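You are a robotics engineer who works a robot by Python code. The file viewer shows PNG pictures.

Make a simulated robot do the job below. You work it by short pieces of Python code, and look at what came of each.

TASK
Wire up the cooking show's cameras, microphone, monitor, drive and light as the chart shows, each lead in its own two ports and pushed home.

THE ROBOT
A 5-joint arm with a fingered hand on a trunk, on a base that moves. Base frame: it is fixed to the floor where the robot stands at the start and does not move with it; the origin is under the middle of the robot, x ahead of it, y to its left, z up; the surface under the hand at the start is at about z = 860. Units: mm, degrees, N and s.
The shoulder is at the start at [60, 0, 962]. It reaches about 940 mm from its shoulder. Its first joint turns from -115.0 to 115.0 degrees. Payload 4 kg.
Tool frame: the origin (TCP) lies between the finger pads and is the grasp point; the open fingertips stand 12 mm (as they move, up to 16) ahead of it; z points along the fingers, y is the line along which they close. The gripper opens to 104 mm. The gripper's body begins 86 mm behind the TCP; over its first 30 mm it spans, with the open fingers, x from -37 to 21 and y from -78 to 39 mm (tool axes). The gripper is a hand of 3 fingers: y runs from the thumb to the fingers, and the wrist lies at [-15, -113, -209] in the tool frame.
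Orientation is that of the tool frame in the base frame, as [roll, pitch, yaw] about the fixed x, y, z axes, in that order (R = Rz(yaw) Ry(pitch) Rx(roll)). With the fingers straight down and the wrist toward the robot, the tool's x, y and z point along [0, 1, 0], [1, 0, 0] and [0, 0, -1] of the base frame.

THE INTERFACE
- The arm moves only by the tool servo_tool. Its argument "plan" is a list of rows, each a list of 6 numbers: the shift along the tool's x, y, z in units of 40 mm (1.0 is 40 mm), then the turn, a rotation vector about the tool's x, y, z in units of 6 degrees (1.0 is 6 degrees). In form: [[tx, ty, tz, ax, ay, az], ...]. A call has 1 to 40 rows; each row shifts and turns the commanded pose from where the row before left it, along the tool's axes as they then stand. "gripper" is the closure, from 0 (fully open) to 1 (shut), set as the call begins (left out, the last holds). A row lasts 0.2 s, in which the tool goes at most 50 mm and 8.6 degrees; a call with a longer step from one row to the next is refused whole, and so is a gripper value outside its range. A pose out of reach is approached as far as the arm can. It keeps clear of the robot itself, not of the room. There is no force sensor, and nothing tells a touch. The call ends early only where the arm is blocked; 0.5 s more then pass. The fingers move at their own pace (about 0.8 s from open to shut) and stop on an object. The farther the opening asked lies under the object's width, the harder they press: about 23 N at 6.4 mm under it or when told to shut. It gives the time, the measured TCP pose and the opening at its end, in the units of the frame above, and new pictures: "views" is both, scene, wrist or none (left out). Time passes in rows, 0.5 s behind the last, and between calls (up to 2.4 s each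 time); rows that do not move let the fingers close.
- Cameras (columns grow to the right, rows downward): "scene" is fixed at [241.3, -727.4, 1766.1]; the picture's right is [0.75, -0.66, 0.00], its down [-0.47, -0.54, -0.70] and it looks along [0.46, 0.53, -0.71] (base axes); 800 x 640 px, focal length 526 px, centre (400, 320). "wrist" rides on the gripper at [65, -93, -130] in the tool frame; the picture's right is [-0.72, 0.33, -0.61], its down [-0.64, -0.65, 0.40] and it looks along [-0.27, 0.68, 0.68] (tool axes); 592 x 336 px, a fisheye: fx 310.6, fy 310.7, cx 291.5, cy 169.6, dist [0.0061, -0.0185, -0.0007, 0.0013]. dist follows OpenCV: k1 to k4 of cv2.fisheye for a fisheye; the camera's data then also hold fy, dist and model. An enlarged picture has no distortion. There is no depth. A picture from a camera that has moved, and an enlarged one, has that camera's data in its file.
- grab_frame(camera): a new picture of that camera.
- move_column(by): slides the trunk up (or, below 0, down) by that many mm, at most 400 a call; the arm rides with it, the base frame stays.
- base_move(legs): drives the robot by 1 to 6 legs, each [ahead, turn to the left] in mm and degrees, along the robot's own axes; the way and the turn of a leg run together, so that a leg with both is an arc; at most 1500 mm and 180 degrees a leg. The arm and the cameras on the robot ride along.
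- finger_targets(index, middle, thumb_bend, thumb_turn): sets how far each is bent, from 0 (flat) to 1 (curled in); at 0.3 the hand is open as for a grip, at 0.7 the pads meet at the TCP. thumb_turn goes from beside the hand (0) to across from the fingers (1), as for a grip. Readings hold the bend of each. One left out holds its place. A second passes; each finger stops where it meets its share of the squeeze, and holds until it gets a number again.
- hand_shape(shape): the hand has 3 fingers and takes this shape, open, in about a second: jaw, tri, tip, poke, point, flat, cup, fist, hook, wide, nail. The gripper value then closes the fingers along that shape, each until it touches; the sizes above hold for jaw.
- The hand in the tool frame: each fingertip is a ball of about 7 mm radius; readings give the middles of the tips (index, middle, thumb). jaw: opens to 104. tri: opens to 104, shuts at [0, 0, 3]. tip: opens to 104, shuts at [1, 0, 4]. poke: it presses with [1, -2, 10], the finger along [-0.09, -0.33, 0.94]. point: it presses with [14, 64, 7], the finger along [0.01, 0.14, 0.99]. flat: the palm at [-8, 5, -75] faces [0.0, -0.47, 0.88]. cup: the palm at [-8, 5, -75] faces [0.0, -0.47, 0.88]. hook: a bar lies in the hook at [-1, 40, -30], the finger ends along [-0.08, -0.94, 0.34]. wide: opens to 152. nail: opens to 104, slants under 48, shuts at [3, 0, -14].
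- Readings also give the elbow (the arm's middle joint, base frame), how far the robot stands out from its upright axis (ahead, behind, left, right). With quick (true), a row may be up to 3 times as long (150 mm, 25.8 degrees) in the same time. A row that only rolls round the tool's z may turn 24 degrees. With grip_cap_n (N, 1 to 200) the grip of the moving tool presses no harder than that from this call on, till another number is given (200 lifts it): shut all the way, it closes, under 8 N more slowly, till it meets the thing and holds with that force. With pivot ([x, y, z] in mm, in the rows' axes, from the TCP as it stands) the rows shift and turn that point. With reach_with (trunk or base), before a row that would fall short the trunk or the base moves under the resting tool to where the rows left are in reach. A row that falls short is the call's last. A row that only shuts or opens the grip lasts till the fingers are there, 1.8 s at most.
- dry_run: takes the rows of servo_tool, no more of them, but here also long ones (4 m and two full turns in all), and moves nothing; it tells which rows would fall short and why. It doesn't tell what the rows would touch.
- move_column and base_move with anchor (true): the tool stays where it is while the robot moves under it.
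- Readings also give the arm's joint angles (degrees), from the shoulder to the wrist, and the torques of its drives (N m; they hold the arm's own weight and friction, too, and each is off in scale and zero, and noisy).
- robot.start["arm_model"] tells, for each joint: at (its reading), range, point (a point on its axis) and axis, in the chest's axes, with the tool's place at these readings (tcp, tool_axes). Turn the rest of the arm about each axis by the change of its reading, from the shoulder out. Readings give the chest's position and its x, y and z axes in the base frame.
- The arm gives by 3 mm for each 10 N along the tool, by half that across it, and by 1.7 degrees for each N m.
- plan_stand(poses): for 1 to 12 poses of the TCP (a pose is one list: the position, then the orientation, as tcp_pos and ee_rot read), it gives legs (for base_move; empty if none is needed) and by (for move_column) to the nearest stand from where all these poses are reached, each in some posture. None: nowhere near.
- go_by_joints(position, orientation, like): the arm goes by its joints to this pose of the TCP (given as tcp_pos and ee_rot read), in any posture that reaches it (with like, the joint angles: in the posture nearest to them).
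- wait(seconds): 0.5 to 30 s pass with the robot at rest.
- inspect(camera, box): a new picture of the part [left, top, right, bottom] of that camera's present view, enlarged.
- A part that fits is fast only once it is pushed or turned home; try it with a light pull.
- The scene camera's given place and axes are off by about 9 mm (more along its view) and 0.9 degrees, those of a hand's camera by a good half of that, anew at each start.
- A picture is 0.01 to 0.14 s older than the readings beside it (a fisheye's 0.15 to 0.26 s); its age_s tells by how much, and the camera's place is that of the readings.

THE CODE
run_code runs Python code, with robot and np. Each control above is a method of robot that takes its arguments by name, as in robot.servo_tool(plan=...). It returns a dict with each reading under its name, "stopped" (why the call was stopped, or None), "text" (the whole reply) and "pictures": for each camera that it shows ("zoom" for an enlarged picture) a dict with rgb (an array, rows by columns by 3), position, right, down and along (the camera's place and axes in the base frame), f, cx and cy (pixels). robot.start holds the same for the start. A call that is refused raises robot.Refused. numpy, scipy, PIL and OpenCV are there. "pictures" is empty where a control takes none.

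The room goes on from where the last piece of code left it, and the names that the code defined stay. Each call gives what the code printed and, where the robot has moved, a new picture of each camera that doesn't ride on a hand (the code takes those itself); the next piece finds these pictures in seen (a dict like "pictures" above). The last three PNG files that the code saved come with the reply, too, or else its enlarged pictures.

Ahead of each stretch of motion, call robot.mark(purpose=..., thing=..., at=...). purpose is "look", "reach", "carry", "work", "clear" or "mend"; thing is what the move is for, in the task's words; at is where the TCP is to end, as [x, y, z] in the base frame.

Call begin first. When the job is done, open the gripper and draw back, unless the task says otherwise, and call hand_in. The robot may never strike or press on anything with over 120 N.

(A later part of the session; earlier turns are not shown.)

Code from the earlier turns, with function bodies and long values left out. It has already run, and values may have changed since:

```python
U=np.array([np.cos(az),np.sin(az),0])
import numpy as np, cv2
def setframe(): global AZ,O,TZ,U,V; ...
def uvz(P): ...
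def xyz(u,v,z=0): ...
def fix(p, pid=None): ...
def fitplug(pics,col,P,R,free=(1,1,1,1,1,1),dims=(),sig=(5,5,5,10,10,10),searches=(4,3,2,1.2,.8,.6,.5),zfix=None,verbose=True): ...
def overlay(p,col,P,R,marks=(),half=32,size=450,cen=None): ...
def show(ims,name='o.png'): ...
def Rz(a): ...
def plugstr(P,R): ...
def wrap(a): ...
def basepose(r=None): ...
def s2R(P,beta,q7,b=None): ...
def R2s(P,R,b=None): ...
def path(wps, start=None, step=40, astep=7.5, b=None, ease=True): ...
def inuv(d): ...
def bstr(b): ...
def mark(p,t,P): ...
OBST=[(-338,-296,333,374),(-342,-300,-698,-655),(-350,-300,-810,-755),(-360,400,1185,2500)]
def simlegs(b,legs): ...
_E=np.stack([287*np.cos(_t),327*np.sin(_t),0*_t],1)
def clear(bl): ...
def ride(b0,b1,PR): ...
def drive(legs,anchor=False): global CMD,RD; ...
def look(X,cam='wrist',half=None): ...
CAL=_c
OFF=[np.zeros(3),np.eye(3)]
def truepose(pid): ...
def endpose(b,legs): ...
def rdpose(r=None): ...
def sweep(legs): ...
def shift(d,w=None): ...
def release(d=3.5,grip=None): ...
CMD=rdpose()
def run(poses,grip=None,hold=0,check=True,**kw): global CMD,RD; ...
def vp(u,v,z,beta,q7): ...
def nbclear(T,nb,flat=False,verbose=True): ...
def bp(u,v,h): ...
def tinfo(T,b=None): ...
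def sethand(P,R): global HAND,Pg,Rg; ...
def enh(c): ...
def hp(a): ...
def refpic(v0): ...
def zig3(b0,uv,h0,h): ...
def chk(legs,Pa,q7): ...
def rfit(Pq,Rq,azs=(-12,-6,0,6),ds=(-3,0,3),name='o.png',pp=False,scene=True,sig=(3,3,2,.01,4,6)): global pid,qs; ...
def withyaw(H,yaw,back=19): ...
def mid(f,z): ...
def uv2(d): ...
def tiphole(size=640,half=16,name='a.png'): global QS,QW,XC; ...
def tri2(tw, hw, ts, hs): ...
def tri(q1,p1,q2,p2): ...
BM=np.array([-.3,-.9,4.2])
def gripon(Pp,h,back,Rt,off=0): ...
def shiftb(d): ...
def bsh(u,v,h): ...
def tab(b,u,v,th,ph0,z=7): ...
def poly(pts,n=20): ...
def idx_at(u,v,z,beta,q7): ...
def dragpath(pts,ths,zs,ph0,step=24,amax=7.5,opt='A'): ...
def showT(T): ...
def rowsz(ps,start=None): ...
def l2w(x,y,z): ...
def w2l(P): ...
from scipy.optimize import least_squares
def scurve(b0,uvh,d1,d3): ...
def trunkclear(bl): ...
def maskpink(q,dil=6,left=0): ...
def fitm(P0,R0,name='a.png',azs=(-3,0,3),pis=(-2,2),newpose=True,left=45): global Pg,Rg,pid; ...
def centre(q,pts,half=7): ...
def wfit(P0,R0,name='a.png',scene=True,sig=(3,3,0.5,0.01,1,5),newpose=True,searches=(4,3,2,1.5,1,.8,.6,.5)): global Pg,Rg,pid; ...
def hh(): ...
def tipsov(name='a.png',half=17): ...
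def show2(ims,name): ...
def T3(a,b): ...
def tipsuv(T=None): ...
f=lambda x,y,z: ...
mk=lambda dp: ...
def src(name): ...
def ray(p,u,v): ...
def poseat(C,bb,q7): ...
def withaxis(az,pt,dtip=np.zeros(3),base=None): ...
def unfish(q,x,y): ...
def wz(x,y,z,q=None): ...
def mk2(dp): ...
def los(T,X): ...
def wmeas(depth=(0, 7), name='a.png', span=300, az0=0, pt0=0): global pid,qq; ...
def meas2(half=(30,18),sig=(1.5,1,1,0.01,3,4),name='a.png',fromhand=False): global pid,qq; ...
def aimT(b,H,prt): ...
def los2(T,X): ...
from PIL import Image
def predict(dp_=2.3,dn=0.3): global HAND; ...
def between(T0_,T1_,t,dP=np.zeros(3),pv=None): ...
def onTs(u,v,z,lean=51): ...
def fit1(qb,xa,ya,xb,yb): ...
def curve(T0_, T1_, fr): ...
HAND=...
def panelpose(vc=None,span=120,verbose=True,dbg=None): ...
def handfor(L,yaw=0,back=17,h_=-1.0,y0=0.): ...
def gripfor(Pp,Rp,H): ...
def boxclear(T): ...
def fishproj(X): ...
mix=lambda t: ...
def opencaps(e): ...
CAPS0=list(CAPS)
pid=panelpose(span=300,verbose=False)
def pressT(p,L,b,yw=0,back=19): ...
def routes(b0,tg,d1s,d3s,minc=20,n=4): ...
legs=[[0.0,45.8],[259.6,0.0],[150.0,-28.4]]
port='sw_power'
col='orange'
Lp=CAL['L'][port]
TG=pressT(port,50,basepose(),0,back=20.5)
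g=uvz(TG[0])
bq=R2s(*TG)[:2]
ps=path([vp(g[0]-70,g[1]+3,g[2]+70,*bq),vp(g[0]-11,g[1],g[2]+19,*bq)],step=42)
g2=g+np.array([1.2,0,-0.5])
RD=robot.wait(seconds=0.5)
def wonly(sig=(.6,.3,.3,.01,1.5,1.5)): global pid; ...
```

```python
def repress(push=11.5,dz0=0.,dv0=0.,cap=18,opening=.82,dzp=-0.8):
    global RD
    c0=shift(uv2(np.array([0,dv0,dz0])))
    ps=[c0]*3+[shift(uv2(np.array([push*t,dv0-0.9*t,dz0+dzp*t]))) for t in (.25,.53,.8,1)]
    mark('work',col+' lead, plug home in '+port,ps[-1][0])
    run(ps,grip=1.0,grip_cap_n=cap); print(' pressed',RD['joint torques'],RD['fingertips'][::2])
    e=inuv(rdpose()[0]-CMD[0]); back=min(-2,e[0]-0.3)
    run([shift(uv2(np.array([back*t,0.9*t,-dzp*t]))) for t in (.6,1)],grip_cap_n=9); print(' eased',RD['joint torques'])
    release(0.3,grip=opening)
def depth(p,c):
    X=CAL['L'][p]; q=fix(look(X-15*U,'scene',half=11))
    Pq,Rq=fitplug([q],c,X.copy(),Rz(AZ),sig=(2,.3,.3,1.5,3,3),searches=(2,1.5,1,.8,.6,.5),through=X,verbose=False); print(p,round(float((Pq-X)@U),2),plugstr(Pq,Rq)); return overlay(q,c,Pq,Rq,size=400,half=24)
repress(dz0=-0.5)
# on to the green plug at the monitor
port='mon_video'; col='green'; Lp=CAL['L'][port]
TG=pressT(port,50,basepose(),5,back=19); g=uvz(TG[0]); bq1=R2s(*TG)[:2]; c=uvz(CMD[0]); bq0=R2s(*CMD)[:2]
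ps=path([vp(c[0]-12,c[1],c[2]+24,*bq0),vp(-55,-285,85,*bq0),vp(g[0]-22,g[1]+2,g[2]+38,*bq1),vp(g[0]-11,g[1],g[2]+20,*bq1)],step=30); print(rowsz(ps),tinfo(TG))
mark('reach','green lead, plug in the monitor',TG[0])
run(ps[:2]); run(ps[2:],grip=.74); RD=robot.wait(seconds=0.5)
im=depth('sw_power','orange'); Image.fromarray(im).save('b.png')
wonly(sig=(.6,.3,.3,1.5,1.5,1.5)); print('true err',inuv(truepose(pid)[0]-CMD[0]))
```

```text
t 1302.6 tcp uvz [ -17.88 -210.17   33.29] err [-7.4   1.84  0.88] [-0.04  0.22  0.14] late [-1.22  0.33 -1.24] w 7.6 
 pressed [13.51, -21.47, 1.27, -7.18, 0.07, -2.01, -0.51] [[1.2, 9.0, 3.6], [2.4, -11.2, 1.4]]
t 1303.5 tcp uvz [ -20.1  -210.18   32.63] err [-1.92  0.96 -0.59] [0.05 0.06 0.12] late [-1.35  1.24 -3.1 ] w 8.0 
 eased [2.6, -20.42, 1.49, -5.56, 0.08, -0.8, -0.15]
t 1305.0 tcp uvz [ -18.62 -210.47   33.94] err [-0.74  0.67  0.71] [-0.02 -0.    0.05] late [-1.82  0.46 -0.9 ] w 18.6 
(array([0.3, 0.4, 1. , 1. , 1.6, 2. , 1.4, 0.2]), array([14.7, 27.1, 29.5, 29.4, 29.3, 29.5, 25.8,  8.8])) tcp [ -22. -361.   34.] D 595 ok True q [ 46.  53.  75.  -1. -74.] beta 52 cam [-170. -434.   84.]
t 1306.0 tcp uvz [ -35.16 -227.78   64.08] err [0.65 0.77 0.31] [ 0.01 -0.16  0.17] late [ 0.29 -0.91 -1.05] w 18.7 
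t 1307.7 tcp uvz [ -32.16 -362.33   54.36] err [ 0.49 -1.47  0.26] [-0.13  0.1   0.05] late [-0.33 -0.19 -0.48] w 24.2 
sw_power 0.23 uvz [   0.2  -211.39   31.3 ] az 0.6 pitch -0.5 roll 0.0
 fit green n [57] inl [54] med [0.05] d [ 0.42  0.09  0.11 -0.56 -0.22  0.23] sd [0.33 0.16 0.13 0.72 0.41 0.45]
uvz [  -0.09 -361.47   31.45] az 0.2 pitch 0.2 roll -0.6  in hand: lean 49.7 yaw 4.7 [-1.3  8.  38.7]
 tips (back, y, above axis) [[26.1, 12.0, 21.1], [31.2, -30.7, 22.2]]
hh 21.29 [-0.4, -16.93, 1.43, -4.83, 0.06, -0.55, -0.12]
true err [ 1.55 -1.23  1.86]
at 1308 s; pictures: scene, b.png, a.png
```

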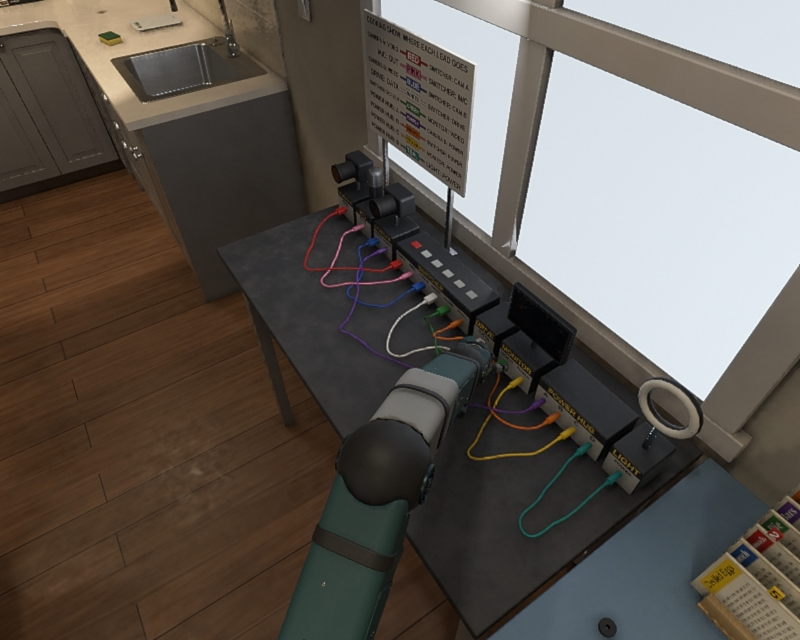

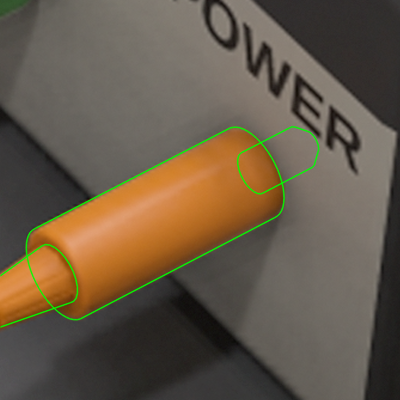

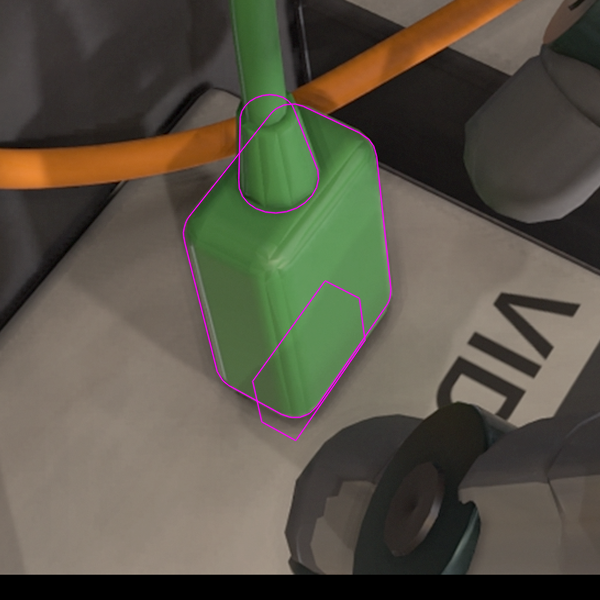

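```python
g2=g+np.array([-0.6,1.7,-1.0])
run([vp(g2[0]-6,g2[1],g2[2]+11,*bq1),vp(g2[0]-2,g2[1],g2[2]+3.5,*bq1),vp(*g2,*bq1)]); RD=robot.wait(seconds=0.5)
wonly(sig=(.6,.3,.3,1.5,1.5,1.5)); print(tipsuv())
```

```text
t 1309.1 tcp uvz [ -21.61 -360.63   32.39] err [ 0.64 -1.47 -0.71] [-0.05 -0.11 -0.08] late [ 0.48  1.05 -1.65] w 24.2 
 fit green n [60] inl [55] med [0.05] d [ 0.43  0.25  0.15 -0.92 -0.65 -0.82] sd [0.33 0.16 0.1  0.58 0.26 0.57]
uvz [  -0.08 -361.59   31.6 ] az -0.8 pitch 0.7 roll -0.9  in hand: lean 49.7 yaw 4.0 [-12.4   1.5  18.2]
 tips (back, y, above axis) [[17.4, 18.5, -0.6], [22.0, -24.2, 0.4]]
hh -0.43 [-0.27, -17.64, 1.18, -4.89, 0.05, -0.55, -0.09]
[array([ -17.4, -342.9,   27.5]), array([ -22.5, -384.3,   37. ])]
at 1310 s; pictures: scene, a.png
```

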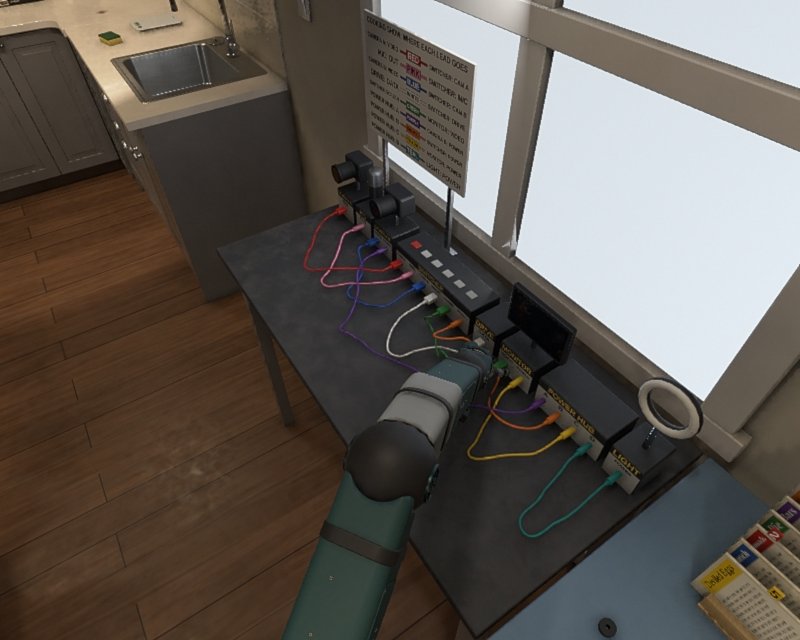

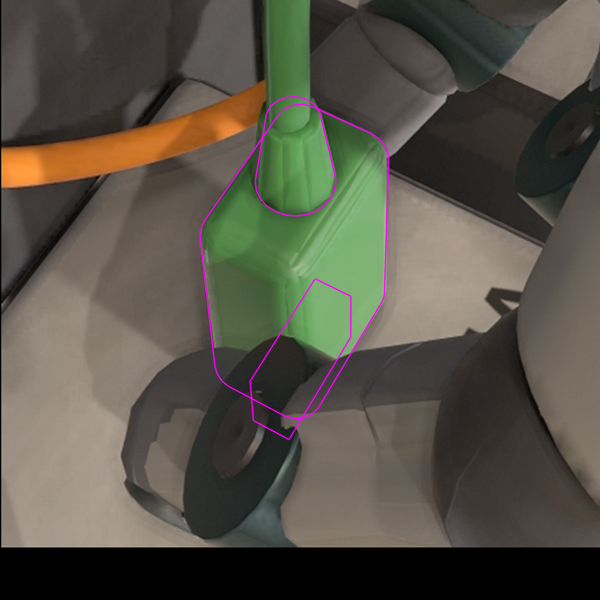

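```python
Tn=pressT(port,50,basepose(),8,back=19); print('roll',np.degrees(np.arcsin(Tn[1][2,1])),tinfo(Tn))
C=CMD[0]+CMD[1]@BM+uv2(np.array([0,1.2,0.3])); T=poseat(C,*R2s(*Tn)[:2]); print(rowsz([T]))
run([T])
repress(push=10.5,cap=17,opening=.74,dzp=-0.6)
c=uvz(CMD[0]); bq0=R2s(*CMD)[:2]
ps=path([vp(c[0]-12,c[1],c[2]+24,*bq0),vp(-150,-330,130,58,-62)],step=34)
run(ps); RD=robot.wait(seconds=0.5)
ims=[depth(p,c_) for p,c_ in [('mon_video','green'),('mon_power','yellow'),('drive_data','white'),('sw_power','orange')]]; show(ims[:3],'a.png')
```

```text
roll -6.5309688109263675 tcp [ -22. -361.   34.] D 588 ok True q [ 46.  53.  78.  -6. -70.] beta 55 cam [-174. -430.   77.]
(array([5.7]), array([1.2]))
t 1310.2 tcp uvz [ -21.69 -359.25   33.62] err [ 0.5  -1.27  0.11] [ 0.15 -0.18 -0.05] late [ 0.24 -0.53 -1.61] w 24.2 
t 1312.7 tcp uvz [ -19.31 -356.61   34.04] err [-7.63  2.14  1.18] [-0.01  0.3   0.32] late [-0.95  0.97 -0.59] w 13.5 
 pressed [7.8, -18.48, 1.28, -8.37, 0.07, -2.06, -0.4] [[1.1, 10.8, 3.0], [2.3, -17.0, 3.3]]
t 1313.6 tcp uvz [ -20.79 -358.52   33.21] err [-1.17 -0.58 -0.29] [ 0.25 -0.08  0.02] late [-0.47  0.17 -0.63] w 14.2 
 eased [-0.62, -16.79, 1.24, -5.34, 0.05, -0.8, -0.14]
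t 1314.5 tcp uvz [ -19.5  -357.     33.78] err [-0.18  0.97  0.27] [ 0.13 -0.17  0.1 ] late [-0.86  0.12 -1.86] w 28.1 
t 1316.4 tcp uvz [-152.42 -332.07  130.44] err [-2.42 -2.07  0.44] [-0.09  0.03  0.03] late [-0.06 -0.9  -0.6 ] w 29.3 
mon_video -0.26 uvz [  -0.26 -361.58   31.2 ] az -1.0 pitch -1.1 roll -0.6
mon_power -0.2 uvz [  -0.15 -411.87   31.26] az 2.1 pitch 1.0 roll -0.0
drive_data -0.46 uvz [  -0.42 -286.59   31.17] az 0.9 pitch -0.3 roll -1.6
sw_power 0.22 uvz [   0.19 -211.38   31.3 ] az 0.6 pitch -0.5 roll 0.0
at 1317 s; pictures: scene, a.png
```

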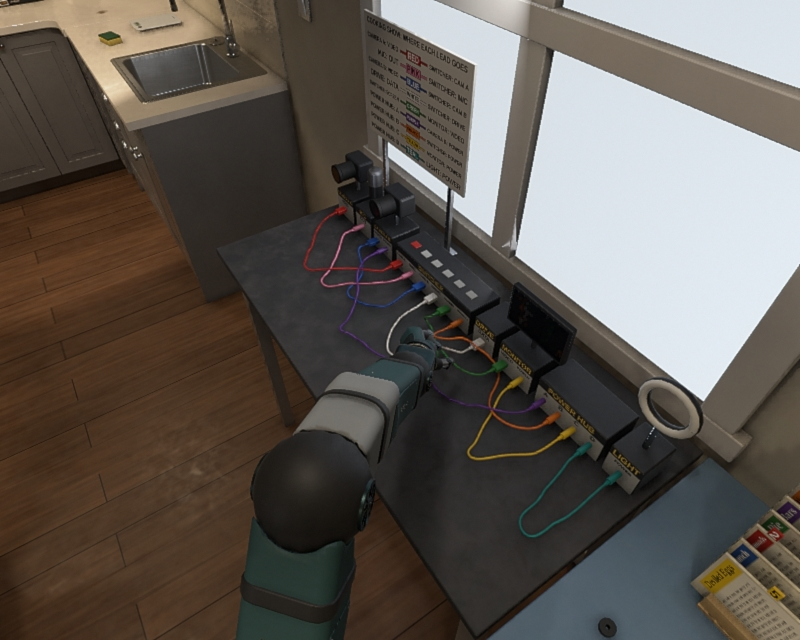

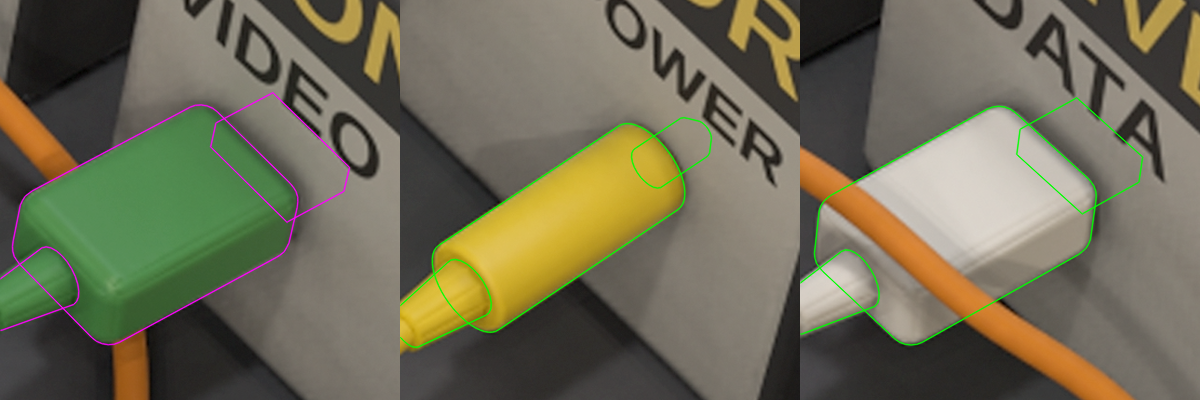

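```python
for n in ['routes','sweep','drive','pressT','repress','wonly','nbclear','depth','poseat','onTs','mark']:
    try: print(src(n))
    except Exception as e: print(n,e)
print(basepose())
print(RD['tcp_pos'],RD['ee_rot'],uvz(np.array(RD['tcp_pos'])))
```

```text
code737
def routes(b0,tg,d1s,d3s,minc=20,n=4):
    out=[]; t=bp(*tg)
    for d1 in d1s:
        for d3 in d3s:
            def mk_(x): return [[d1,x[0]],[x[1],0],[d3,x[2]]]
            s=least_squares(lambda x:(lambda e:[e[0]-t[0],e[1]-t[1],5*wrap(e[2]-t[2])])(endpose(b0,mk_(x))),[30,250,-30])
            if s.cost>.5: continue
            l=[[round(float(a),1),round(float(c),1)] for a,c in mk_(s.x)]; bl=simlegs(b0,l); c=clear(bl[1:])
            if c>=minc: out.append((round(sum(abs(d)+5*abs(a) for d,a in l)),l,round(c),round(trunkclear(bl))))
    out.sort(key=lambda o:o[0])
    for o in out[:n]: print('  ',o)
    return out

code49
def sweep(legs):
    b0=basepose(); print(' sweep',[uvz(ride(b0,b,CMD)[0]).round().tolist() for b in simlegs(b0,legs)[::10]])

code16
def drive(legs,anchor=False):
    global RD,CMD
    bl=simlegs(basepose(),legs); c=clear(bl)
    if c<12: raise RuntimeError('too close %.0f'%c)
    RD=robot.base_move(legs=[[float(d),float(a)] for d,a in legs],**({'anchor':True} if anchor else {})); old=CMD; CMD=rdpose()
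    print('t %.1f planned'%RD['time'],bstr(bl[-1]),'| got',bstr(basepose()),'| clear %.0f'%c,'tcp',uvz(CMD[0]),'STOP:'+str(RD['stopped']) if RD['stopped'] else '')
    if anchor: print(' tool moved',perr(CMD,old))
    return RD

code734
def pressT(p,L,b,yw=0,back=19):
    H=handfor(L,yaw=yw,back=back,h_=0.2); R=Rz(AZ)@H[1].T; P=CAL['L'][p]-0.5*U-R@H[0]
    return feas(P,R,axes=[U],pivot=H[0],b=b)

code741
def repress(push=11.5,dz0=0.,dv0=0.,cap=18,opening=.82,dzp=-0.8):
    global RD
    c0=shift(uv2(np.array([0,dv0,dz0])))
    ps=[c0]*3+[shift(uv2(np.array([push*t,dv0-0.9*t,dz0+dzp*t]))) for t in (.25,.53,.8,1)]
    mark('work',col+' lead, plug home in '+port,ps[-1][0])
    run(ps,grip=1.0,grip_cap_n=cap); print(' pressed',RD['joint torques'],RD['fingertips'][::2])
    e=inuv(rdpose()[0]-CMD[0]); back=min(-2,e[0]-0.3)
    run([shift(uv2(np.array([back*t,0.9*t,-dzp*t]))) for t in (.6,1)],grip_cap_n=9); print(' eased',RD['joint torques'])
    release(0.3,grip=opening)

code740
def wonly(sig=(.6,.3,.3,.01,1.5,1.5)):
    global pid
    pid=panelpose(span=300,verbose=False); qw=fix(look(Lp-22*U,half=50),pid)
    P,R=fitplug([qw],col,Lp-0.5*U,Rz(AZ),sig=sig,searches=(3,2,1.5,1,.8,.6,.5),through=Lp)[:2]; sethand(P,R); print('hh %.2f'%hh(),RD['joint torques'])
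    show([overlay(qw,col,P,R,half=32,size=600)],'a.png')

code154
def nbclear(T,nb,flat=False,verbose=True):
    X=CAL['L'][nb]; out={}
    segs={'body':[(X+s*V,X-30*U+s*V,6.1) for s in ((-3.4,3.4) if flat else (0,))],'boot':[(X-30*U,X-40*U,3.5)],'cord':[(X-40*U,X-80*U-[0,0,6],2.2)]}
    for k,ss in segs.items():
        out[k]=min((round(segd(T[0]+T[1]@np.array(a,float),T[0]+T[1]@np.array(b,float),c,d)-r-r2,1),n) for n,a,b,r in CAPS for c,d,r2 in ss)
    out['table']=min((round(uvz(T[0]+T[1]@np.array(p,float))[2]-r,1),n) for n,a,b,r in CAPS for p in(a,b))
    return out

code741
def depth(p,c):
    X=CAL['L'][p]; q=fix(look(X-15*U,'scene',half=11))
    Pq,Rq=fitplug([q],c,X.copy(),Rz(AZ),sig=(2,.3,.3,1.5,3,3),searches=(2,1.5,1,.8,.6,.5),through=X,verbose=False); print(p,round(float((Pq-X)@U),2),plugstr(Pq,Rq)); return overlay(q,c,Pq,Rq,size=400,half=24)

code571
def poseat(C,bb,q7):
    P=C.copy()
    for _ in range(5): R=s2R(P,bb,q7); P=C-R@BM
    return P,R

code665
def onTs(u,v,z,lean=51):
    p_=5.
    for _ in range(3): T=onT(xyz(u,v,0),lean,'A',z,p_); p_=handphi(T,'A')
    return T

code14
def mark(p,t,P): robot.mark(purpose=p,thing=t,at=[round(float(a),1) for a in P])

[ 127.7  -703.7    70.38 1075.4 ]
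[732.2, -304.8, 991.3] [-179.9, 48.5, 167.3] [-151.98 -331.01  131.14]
at 1317 s; pictures: none, as the robot has not moved
```

```python
port='camB_video'; col='blue'; Lp=CAL['L'][port]
print(bstr(basepose()), uvz(Lp))
for tg in [(-665,-430,72),(-680,-450,72),(-690,-480,70),(-700,-500,70)]:
    print(tg); rr=routes(basepose(),tg,(0,40,80,120),(80,150,220),minc=14,n=2)
    b=bp(*tg)
    for L in (44,50):
        try:
            TG=pressT(port,L,b,2,back=19)
            CAPS=opencaps(9); print('  L',L,uvz(TG[0]).round(1),nbclear(TG,'camB_power')); CAPS=CAPS0
            tinfo(TG,b) if 'b' in tinfo.__code__.co_varnames else None
        except Exception as e: print(e); CAPS=CAPS0
print(src('tinfo')); print(src('opencaps')); print(src('release')); print(src('handfor'))
```

```text
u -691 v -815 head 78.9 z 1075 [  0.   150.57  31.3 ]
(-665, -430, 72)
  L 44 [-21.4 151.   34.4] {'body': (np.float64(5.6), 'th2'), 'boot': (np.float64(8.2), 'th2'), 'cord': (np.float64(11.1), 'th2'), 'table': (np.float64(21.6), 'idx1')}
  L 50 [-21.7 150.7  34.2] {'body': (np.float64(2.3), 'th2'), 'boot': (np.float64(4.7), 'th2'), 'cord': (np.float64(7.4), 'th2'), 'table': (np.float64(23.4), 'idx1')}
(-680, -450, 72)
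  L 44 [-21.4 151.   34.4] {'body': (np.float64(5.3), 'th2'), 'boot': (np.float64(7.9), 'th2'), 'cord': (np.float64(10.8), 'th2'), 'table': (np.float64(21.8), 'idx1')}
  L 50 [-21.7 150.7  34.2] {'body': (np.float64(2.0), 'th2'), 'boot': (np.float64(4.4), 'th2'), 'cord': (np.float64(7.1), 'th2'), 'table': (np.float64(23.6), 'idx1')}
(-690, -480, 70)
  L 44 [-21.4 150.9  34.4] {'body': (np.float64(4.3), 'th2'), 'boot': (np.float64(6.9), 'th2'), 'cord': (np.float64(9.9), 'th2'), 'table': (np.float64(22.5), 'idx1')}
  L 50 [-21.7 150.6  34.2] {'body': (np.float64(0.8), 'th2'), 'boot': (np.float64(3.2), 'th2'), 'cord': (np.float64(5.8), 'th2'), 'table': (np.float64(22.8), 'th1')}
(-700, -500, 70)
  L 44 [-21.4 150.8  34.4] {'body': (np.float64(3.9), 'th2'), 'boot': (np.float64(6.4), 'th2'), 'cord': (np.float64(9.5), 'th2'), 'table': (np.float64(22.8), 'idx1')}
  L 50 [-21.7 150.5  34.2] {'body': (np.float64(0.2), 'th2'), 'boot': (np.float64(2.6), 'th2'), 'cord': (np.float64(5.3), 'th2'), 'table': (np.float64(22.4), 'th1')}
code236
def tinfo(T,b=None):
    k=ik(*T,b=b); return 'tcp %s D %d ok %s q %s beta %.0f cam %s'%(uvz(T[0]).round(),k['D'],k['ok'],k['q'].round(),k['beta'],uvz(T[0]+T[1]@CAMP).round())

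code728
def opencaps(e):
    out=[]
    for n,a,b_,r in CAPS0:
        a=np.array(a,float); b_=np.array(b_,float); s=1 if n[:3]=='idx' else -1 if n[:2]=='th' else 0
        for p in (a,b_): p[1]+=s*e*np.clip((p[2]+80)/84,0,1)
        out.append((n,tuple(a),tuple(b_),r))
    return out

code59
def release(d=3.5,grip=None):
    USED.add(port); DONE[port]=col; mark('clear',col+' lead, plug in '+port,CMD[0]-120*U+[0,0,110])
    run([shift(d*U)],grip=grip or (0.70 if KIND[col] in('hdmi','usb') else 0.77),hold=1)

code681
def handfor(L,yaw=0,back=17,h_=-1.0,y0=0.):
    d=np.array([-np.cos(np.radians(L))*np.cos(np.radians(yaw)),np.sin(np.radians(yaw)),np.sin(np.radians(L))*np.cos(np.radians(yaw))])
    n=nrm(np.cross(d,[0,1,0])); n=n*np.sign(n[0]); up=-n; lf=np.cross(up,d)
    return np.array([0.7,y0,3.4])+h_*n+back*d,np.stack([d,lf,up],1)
at 1317 s; pictures: none, as the robot has not moved
```

```python
q1=look(Lp-30*U,'scene',half=45); q2=look(Lp-15*U,'scene',half=14)
fr=robot.grab_frame(camera='scene')
from PIL import Image
Image.fromarray(fr['pictures']['scene']['rgb']).save('s0.png')
Image.fromarray(q1['rgb']).save('s1.png'); Image.fromarray(q2['rgb']).save('s2.png')
```

```text
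at 1317 s; pictures: s0.png, s1.png, s2.png
```

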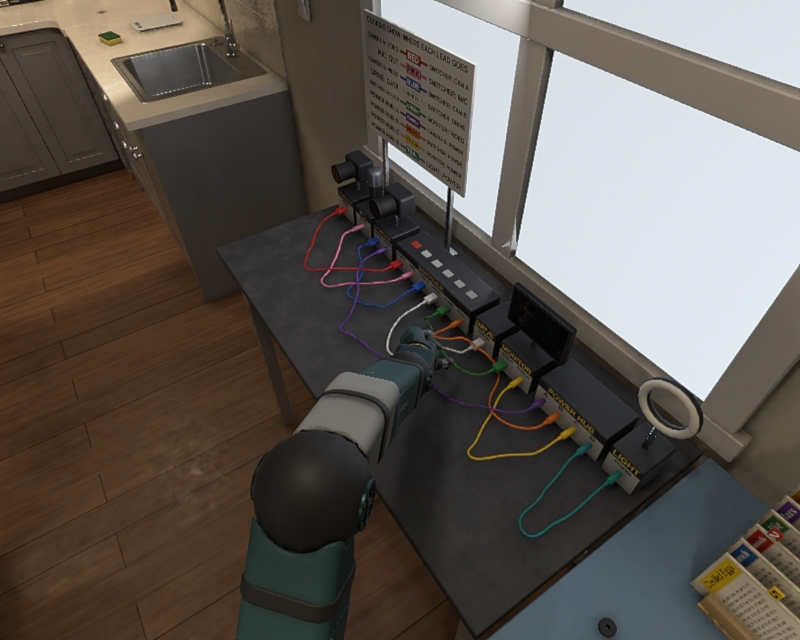

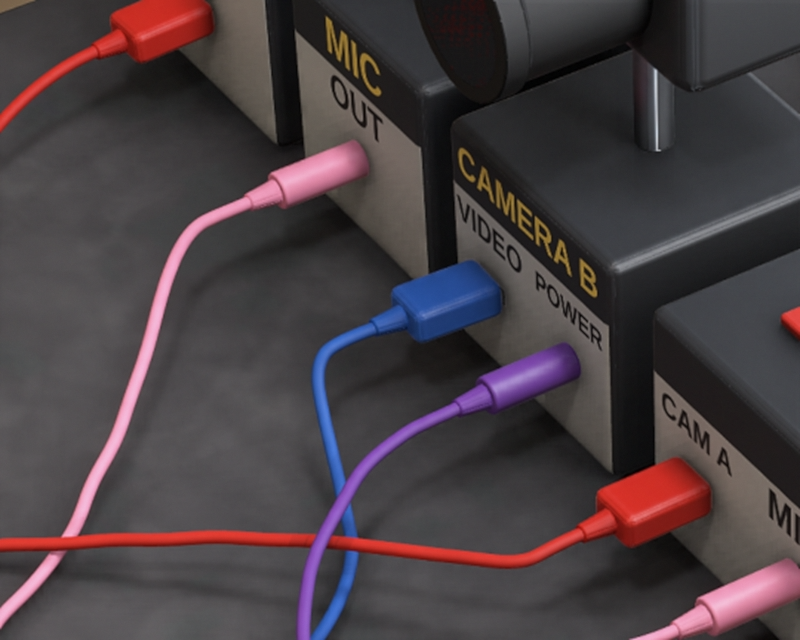

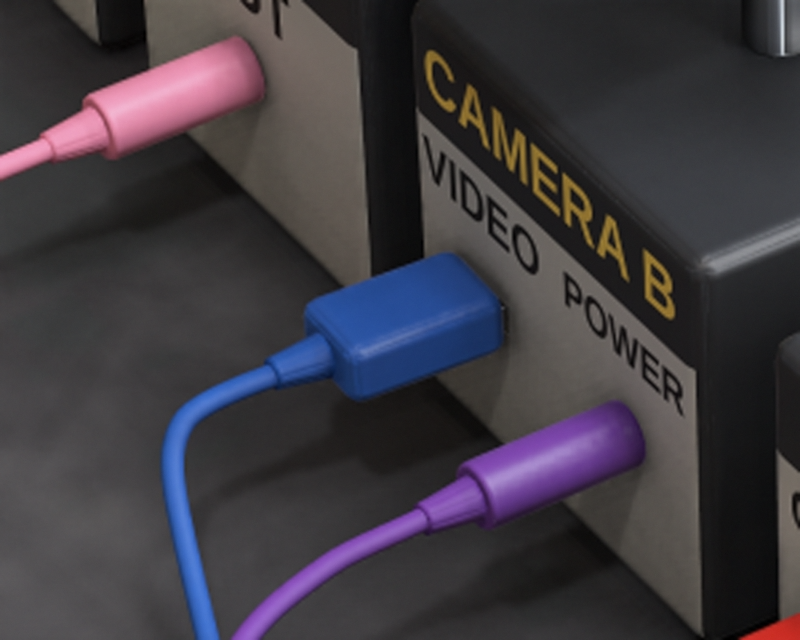

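```python
for n in ['clear','trunkclear','simlegs','endpose','bp','ride']: print(src(n))
b0=basepose(); print(clear([b0]), trunkclear([b0]))
for a in (-10,-5,0,5,10,15,20): 
    print(a, round(clear(simlegs(b0,[[0,a]]))) if a else '', [round(clear(simlegs(b0,[[d,a]]))) for d in (40,80,160,240)])
```

```text
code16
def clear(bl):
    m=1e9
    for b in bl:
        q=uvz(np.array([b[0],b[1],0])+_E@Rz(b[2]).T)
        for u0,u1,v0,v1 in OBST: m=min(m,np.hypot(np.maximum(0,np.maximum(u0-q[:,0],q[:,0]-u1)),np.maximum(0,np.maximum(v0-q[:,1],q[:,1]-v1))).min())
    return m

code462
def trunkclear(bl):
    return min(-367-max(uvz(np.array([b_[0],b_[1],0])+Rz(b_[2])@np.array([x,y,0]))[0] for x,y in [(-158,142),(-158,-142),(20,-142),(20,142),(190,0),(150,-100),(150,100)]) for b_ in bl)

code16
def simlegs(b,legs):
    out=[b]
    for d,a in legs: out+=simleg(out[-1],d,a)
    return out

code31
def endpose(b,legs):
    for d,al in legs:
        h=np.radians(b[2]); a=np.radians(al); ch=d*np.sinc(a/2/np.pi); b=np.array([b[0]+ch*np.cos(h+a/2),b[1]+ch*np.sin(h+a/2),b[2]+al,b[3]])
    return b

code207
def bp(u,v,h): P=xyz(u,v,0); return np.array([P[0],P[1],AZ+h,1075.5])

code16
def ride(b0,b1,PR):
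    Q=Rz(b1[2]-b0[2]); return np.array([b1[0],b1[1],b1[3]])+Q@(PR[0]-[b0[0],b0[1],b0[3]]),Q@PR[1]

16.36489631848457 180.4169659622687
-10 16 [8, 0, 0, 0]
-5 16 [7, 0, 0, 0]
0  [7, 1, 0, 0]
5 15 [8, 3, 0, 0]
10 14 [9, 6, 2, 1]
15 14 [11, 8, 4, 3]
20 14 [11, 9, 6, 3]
at 1317 s; pictures: none, as the robot has not moved
```

```python
print(OBST); print(_E.min(0),_E.max(0),len(_E))
import matplotlib; matplotlib.use('Agg')
```

```text
[(-338, -300, 344, 386), (-339, -300, -702, -661), (-350, -300, -810, -755), (-360, 400, 1185, 2500)]
[-287. -327.    0.] [287. 327.   0.] 72
Traceback (most recent call last):
  File "code748", line 2, in <module>
    import matplotlib; matplotlib.use('Agg')
    ^^^^^^^^^^^^^^^^^
ModuleNotFoundError: No module named 'matplotlib'
at 1317 s; pictures: none, as the robot has not moved
```

```python
b0=basepose()
def prof(legs): 
    bl=simlegs(b0,legs); return [round(clear([b])) for b in bl[::max(1,len(bl)//14)]]
for d in (-160,-120,-80,-40,0):
    print(d,[(a,round(clear(simlegs(b0,[[d,a]]))),round(clear([endpose(b0,[[d,a]])]))) for a in (-20,-10,0.01,10,20,30,40)])
for a in (25,30,40,50):
    print(a,[ (d,round(clear(simlegs(b0,[[0,a],[d,0]]))),round(clear([endpose(b0,[[0,a],[d,0]])]))) for d in (20,60,120)])
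q=uvz(np.array([b0[0],b0[1],0])+_E@Rz(b0[2]).T)
print(q[np.argsort(-q[:,0])[:16]].round())
```

```text
-160 [(-20, 16, 126), (-10, 16, 110), (0.01, 16, 93), (10, 16, 76), (20, 16, 59), (30, 16, 43), (40, 16, 30)]
-120 [(-20, 16, 97), (-10, 16, 83), (0.01, 16, 69), (10, 16, 55), (20, 16, 41), (30, 16, 29), (40, 16, 19)]
-80 [(-20, 16, 71), (-10, 16, 59), (0.01, 16, 47), (10, 16, 36), (20, 16, 26), (30, 16, 19), (40, 15, 16)]
-40 [(-20, 16, 47), (-10, 16, 38), (0.01, 16, 29), (10, 16, 22), (20, 16, 18), (30, 16, 17), (40, 15, 18)]
0 [(-20, 16, 26), (-10, 16, 20), (0.01, 16, 16), (10, 14, 14), (20, 14, 15), (30, 14, 18), (40, 14, 23)]
25 [(20, 14, 21), (60, 14, 31), (120, 14, 54)]
30 [(20, 14, 24), (60, 14, 38), (120, 14, 66)]
40 [(20, 14, 32), (60, 14, 52), (120, 14, 90)]
50 [(20, 14, 41), (60, 14, 68), (120, 14, 111)]
[[ -365.  -828.  -860.]
 [ -366.  -853.  -860.]
 [ -366.  -803.  -860.]
 [ -370.  -878.  -860.]
 [ -370.  -778.  -860.]
 [ -376.  -902.  -860.]
 [ -376.  -753.  -860.]
 [ -384.  -926.  -860.]
 [ -385.  -729.  -860.]
 [ -395.  -949.  -860.]
 [ -396.  -705.  -860.]
 [ -408.  -971.  -860.]
 [ -409.  -682.  -860.]
 [ -423.  -991.  -860.]
 [ -425.  -661.  -860.]
 [ -440. -1010.  -860.]]
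at 1317 s; pictures: none, as the robot has not moved
```

```python
b0=basepose()
def routes2(b0,tg,a1s,d1s,minc=13,n=4):
    out=[]; t=bp(*tg)
    for a1 in a1s:
        for d1 in d1s:
            def mk_(x): return [[d1,a1],[x[0],x[1]],[x[2],x[3]]]
            s=least_squares(lambda x:(lambda e:[e[0]-t[0],e[1]-t[1],5*wrap(e[2]-t[2]),0.01*(x[0]-x[2])])(endpose(b0,mk_(x))),[180,-10,180,-20])
            if s.cost>.5: continue
            l=[[round(float(a),1),round(float(c),1)] for a,c in mk_(s.x)]; bl=simlegs(b0,l); c=clear(bl[1:])
            if c>=minc: out.append((round(sum(abs(d)+5*abs(a) for d,a in l)),l,round(c,1),round(trunkclear(bl))))
    out.sort(key=lambda o:o[0])
    for o in out[:n]: print('  ',o,prof(o[1]))
    return out
for tg in [(-665,-430,72),(-675,-430,72)]:
    print(tg); rr=routes2(b0,tg,(15,20,25,30),(0,15,30),minc=12.5)
    if rr: sweep(rr[0][1])
for L in (44,46):
    TG=pressT(port,L,bp(-675,-430,72),2,back=19); print(tinfo(TG,bp(-675,-430,72)))
```

```text
(-665, -430, 72)
   (573, [[0.0, 15.0], [194.3, -4.5], [194.3, -17.4]], np.float64(13.7), 157) [16, 15, 15, 14, 14, 14, 16, 19, 26, 30, 34, 38, 47, 54, 65, 77]
   (573, [[15.0, 15.0], [186.8, -4.5], [186.8, -17.4]], np.float64(12.5), 157) [16, 14, 13, 13, 13, 13, 15, 20, 27, 30, 35, 39, 48, 55, 66, 77]
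   (624, [[0.0, 20.0], [194.8, -12.0], [194.8, -14.9]], np.float64(13.7), 157) [16, 15, 14, 14, 14, 15, 19, 25, 32, 36, 38, 42, 47, 55, 65, 77]
   (624, [[15.0, 20.0], [187.3, -12.2], [187.3, -14.7]], np.float64(12.8), 157) [16, 14, 13, 13, 13, 14, 19, 24, 33, 35, 37, 43, 47, 56, 66, 77]
 sweep [[-150.0, -330.0, 130.0], [-218.0, -264.0, 130.0], [-294.0, -207.0, 130.0], [-275.0, -126.0, 130.0], [-253.0, -45.0, 130.0], [-163.0, -22.0, 130.0], [-70.0, -13.0, 130.0]]
(-675, -430, 72)
   (573, [[0.0, 15.0], [194.1, -1.5], [194.1, -20.4]], np.float64(13.7), 167) [16, 15, 15, 14, 14, 14, 16, 21, 28, 34, 39, 46, 54, 63, 74, 86]
   (573, [[15.0, 15.0], [186.6, -1.4], [186.6, -20.5]], np.float64(12.5), 167) [16, 14, 13, 13, 13, 13, 15, 20, 29, 33, 39, 48, 55, 64, 74, 86]
   (624, [[0.0, 20.0], [194.6, -9.0], [194.6, -17.9]], np.float64(13.7), 159) [16, 15, 14, 14, 14, 15, 20, 25, 33, 40, 43, 48, 56, 64, 74, 86]
   (624, [[15.0, 20.0], [187.0, -9.1], [187.0, -17.8]], np.float64(12.8), 159) [16, 14, 13, 13, 13, 14, 20, 26, 34, 39, 44, 48, 57, 64, 74, 86]
 sweep [[-150.0, -330.0, 130.0], [-218.0, -264.0, 130.0], [-294.0, -207.0, 130.0], [-292.0, -115.0, 130.0], [-289.0, -23.0, 130.0], [-185.0, -9.0, 130.0], [-80.0, -13.0, 130.0]]
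tcp [-21. 151.  34.] D 661 ok True q [ 31.  65.  50.  15. -65.] beta 50 cam [-161.   69.   95.]
tcp [-21. 151.  34.] D 654 ok True q [ 31.  64.  53.  10. -65.] beta 52 cam [-163.   67.   88.]
at 1317 s; pictures: none, as the robot has not moved
```

```python
for tg in [(-665,-430,72)]:
    for d1 in (-40,-60,-80):
        print(tg,d1); rr=routes2(b0,tg,(10,15,20,25),(d1,),minc=15.5,n=4)
    
for l in ([[-60,0],[0,25]],[[-40,0],[0,25]],[[-60,-5],[0,30]]):
    b1=endpose(b0,l); print(l,bstr(b1),prof(l+[[150,0]]))
```

```text
(-665, -430, 72) -40
   (629, [[-40.0, 10.0], [214.1, 2.6], [214.1, -19.5]], np.float64(16.9), 157) [16, 18, 21, 20, 21, 22, 18, 17, 19, 28, 31, 37, 44, 53, 64, 77]
   (654, [[-40.0, 15.0], [214.4, -4.5], [214.4, -17.5]], np.float64(16.9), 156) [16, 18, 18, 20, 19, 20, 19, 21, 25, 33, 35, 38, 44, 54, 64, 77]
   (704, [[-40.0, 20.0], [214.9, -11.5], [214.9, -15.4]], np.float64(16.5), 156) [16, 17, 18, 17, 19, 18, 21, 25, 30, 38, 38, 40, 46, 54, 64, 77]
   (756, [[-40.0, 25.0], [215.6, -18.5], [215.6, -13.4]], np.float64(16.1), 147) [16, 16, 16, 17, 18, 17, 23, 28, 34, 41, 42, 44, 48, 54, 64, 77]
(-665, -430, 72) -60
   (667, [[-60.0, 10.0], [224.1, 2.4], [224.1, -19.3]], np.float64(17.0), 157) [16, 19, 22, 24, 27, 30, 20, 19, 20, 28, 32, 37, 42, 52, 64, 77]
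   (693, [[-60.0, 15.0], [224.4, -4.4], [224.4, -17.5]], np.float64(17.1), 157) [16, 19, 20, 21, 24, 26, 21, 22, 24, 31, 36, 38, 44, 54, 63, 77]
   (745, [[-60.0, 20.0], [224.9, -11.3], [224.9, -15.7]], np.float64(17.2), 156) [16, 18, 19, 21, 21, 23, 23, 25, 28, 35, 39, 41, 46, 53, 63, 77]
   (796, [[-60.0, 25.0], [225.6, -18.1], [225.6, -13.8]], np.float64(17.0), 146) [16, 17, 20, 20, 19, 20, 24, 29, 33, 39, 43, 43, 46, 53, 63, 77]
(-665, -430, 72) -80
   (705, [[-80.0, 10.0], [234.1, 2.2], [234.1, -19.1]], np.float64(17.2), 156) [16, 20, 23, 27, 31, 36, 26, 21, 21, 26, 34, 36, 42, 53, 63, 77]
   (734, [[-80.0, 15.0], [234.5, -4.4], [234.5, -17.5]], np.float64(17.3), 157) [16, 20, 24, 27, 29, 31, 24, 24, 26, 30, 37, 39, 44, 52, 63, 77]
   (785, [[-80.0, 20.0], [234.9, -11.1], [234.9, -15.9]], np.float64(17.4), 156) [16, 21, 21, 24, 27, 26, 24, 26, 29, 35, 40, 42, 45, 52, 62, 77]
   (836, [[-80.0, 25.0], [235.6, -17.7], [235.6, -14.2]], np.float64(17.4), 146) [16, 18, 21, 21, 24, 22, 24, 29, 33, 39, 44, 42, 45, 52, 62, 77]
[[-60, 0], [0, 25]] u -702 v -874 head 103.9 z 1075 [16, 19, 25, 27, 33, 38, 36, 35, 33, 32, 32, 35, 42, 49, 57, 67]
[[-40, 0], [0, 25]] u -698 v -854 head 103.9 z 1075 [16, 18, 21, 25, 26, 29, 27, 25, 25, 25, 26, 31, 38, 45, 55, 67]
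[[-60, -5], [0, 30]] u -705 v -873 head 103.9 z 1075 [16, 21, 24, 31, 36, 43, 41, 36, 35, 35, 34, 38, 45, 52, 59, 69]
at 1317 s; pictures: none, as the robot has not moved
```

```python
legs=[[-60.0,15.0],[224.4,-4.4],[224.4,-17.5]]
sweep(legs)
b1=endpose(basepose(),legs)
mark('reach','blue lead, plug in camera B video',ride(basepose(),b1,CMD)[0])
drive(legs); OFF[0]*=0; OFF[1]=np.eye(3)
print(RD['text'][:900])
```

```text
sweep [[-150.0, -330.0, 130.0], [-222.0, -293.0, 130.0], [-298.0, -266.0, 130.0], [-280.0, -170.0, 130.0], [-259.0, -74.0, 130.0], [-167.0, -37.0, 130.0], [-70.0, -13.0, 130.0]]
t 1320.8 planned u -665 v -430 head 72.0 z 1075 | got u -661 v -424 head 71.6 z 1076 | clear 16 tcp [-64.42 -12.74 130.88] 
time: 1320.8
tcp_pos: [865.4, -2.6, 992.1]
ee_rot: [-180.0, 48.5, 159.9]
gripper_width: 29.3
shape: tip
bend: [0.59, 0.93, 0.59, 1.0]
fingertips: [[1.4, 19.9, 3.9], [-8.9, -3.6, -46.2], [0.9, -21.3, 2.4]]
joint angles: [38.0, 30.4, 0.0, 101.2, 0.0, -9.5, -62.0]
joint torques: [-0.68, -13.54, 1.38, -4.53, 0.06, -0.68, -0.09]
elbow: [429.9, -181.4, 1347.7]
trunk travel left (down, up): [-589.0, 401.0]
robot x, y, heading: [210.1, -319.6, 63.3]
stands out: [621.0, 286.0, 326.0, 454.0]
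chest position: [215.2, -320.8, 1075.8]
chest axes: [[0.4524, 0.8918, 0.0007], [-0.8918, 0.4524, -0.0001], [-0.0004, -0.0005, 1.0]]
at 1321 s; pictures: scene
```

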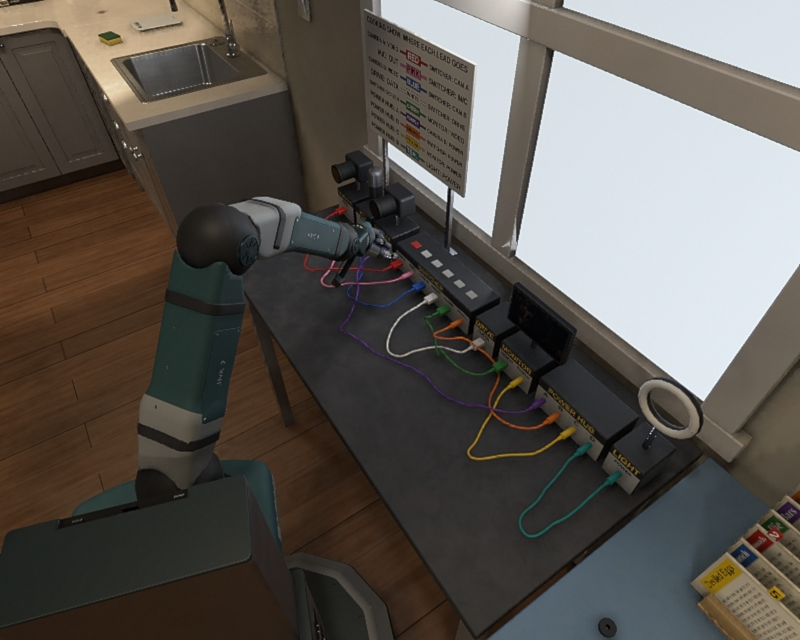

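```python
print(src('run')); print(src('path')); print(src('shift')); print(src('uv2')); print(src('vp'))
TG=pressT(port,45,basepose(),2,back=19); print(tinfo(TG))
CAPS=opencaps(9); print(nbclear(TG,'camB_power'), nbclear(TG,'mic_out')); CAPS=CAPS0
HV=(TG[0]-11*U+[0,0,20],TG[1]); print(tinfo(HV))
print(tinfo(CMD))
```

```text
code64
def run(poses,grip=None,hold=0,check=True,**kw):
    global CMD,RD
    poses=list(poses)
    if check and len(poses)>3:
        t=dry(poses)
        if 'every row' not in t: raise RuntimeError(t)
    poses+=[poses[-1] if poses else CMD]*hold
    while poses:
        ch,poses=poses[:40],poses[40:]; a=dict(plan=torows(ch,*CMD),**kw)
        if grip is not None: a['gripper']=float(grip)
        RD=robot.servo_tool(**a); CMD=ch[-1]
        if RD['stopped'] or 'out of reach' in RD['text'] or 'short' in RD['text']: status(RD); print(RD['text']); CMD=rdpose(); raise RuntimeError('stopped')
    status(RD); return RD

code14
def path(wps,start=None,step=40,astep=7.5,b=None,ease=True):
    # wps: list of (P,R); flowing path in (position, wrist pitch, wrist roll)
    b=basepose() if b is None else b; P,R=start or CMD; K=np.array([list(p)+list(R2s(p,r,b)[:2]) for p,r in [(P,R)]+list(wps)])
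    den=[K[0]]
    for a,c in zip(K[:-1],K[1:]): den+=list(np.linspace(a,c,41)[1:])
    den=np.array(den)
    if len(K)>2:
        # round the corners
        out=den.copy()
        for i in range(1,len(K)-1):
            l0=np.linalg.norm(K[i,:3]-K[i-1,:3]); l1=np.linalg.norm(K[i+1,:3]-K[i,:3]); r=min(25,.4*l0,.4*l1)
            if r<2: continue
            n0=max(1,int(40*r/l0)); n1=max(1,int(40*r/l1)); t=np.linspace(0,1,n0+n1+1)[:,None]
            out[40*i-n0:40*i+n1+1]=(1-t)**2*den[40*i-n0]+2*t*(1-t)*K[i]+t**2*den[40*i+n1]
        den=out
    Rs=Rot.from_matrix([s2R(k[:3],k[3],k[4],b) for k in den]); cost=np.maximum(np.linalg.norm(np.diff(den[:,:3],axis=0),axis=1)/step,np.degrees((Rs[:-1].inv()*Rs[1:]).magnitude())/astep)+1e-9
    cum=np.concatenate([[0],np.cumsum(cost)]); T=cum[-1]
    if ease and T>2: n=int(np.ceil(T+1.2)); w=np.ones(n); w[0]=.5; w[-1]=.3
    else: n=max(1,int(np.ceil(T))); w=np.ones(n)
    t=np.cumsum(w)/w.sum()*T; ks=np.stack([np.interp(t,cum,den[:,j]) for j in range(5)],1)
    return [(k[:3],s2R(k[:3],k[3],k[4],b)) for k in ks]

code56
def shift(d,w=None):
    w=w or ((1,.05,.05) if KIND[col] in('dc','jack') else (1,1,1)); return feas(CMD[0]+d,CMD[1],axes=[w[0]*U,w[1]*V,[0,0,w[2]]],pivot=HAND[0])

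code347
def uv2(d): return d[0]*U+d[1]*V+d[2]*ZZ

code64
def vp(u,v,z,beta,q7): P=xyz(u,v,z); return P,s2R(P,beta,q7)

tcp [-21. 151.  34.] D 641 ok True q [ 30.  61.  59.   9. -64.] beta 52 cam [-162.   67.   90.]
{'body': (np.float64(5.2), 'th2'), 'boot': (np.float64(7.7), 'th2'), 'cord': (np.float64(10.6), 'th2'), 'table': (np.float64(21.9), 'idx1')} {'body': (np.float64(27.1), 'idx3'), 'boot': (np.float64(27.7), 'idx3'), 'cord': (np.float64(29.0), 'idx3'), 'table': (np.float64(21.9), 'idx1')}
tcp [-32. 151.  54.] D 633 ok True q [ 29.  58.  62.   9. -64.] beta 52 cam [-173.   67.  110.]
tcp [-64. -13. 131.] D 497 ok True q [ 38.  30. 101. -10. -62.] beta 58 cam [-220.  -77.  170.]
at 1321 s; pictures: none, as the robot has not moved
```

```python
mark('reach','blue lead, plug in camera B video',TG[0])
W1=(xyz(-72,120,88),HV[1]); W1=(W1[0],s2R(W1[0],*R2s(*HV,basepose())[:2],basepose()))
run(path([W1,HV]),grip=0.75)
RD=robot.wait(seconds=0.5)
sethand(Lp-0.5*U,Rz(AZ))
wonly(sig=(.6,.3,.3,1.5,1.5,1.5))
H=handfor(45,yaw=2,back=19,h_=0.2)
print('HAND',HAND[0].round(1),'wanted at grip',H[0].round(1))
Pm=CMD[0]+CMD[1]@HAND[0]; print('plug seen at',uvz(Pm).round(2),'nominal',uvz(Lp-0.5*U).round(2))
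Image.fromarray(robot.grab_frame(camera='wrist')['pictures']['wrist']['rgb']).save('w.png')
```

```text
t 1322.6 tcp uvz [-31.61 153.22  53.48] err [ 0.79  2.26 -0.9 ] [-0.03  0.18 -0.02] late [-0.96  0.88 -0.95] w 23.7 
uvz [ -0.5  150.57  31.3 ] az 0.0 pitch -0.0 roll 0.0  in hand: lean 44.8 yaw 1.7 [-7.3  0.6 38.3]
 tips (back, y, above axis) [[29.1, 19.3, 19.8], [30.9, -21.8, 19.9]]
 fit blue n [55] inl [50] med [0.07] d [-0.15  0.71  0.65 -1.11  1.6  -2.12] sd [0.31 0.16 0.13 0.7  0.37 0.57]
uvz [ -0.66 150.72  31.54] az -2.1 pitch -1.6 roll -1.1  in hand: lean 46.5 yaw -0.2 [-5.9  1.2 38. ]
 tips (back, y, above axis) [[29.2, 18.7, 19.5], [29.6, -22.4, 19.7]]
hh 18.96 [-0.39, -18.75, 1.2, -5.09, 0.07, -0.59, -0.1]
HAND [-5.9  1.2 38. ] wanted at grip [-12.6   0.7  17. ]
plug seen at [ -1.42 148.97  31.72] nominal [ -0.5  150.57  31.3 ]
at 1323 s; pictures: scene, a.png, w.png
```

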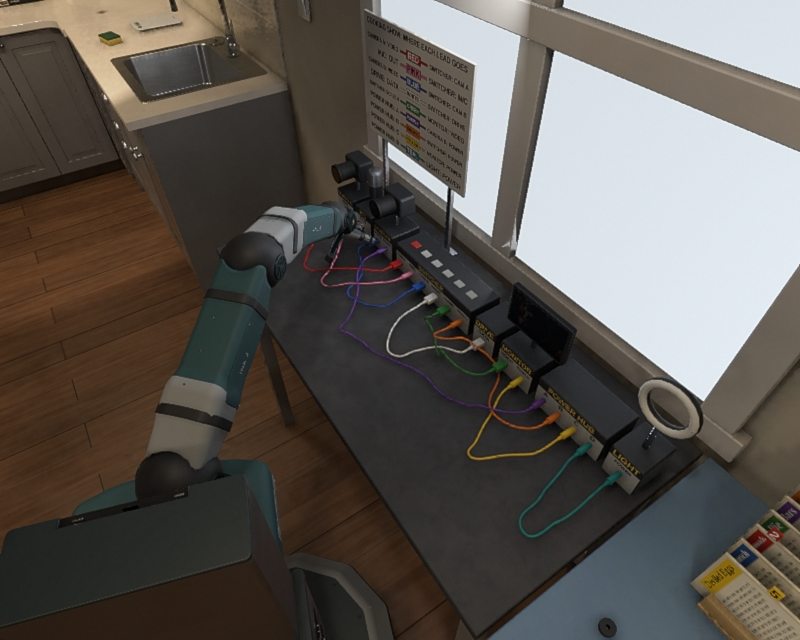

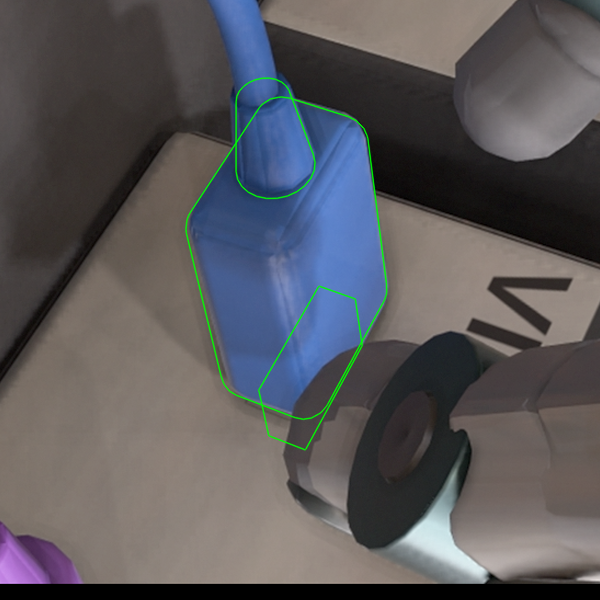

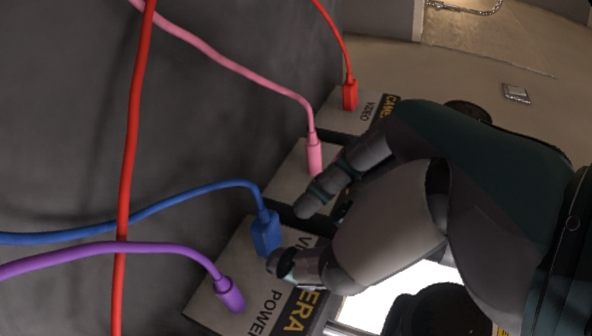

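```python
ps=[shift(uv2(np.array(d))) for d in ([4,1.5,-5],[8.5,1.85,-12],[10.2,1.85,-17.5],[10.4,1.85,-19.6])]
run(ps)
RD=robot.wait(seconds=0.5)
wonly(sig=(.6,.3,.3,1.5,1.5,1.5))
```

```text
t 1324.4 tcp uvz [-23.29 155.24  33.92] err [-1.24  2.24 -0.79] [0.1 0.2 0.1] late [-0.71  0.07 -1.32] w 23.7 
 fit blue n [60] inl [48] med [0.09] d [-0.04  0.72  0.73 -1.83  1.38 -2.33] sd [0.32 0.17 0.11 0.63 0.34 0.69]
uvz [ -0.56 150.68  31.68] az -2.4 pitch -1.3 roll -1.9  in hand: lean 46.3 yaw -0.3 [-12.6  -3.   18.1]
 tips (back, y, above axis) [[19.3, 22.9, 1.1], [19.7, -18.2, 1.3]]
hh 0.57 [-0.38, -19.01, 1.41, -5.31, 0.09, -0.58, -0.08]
at 1325 s; pictures: scene, a.png
```

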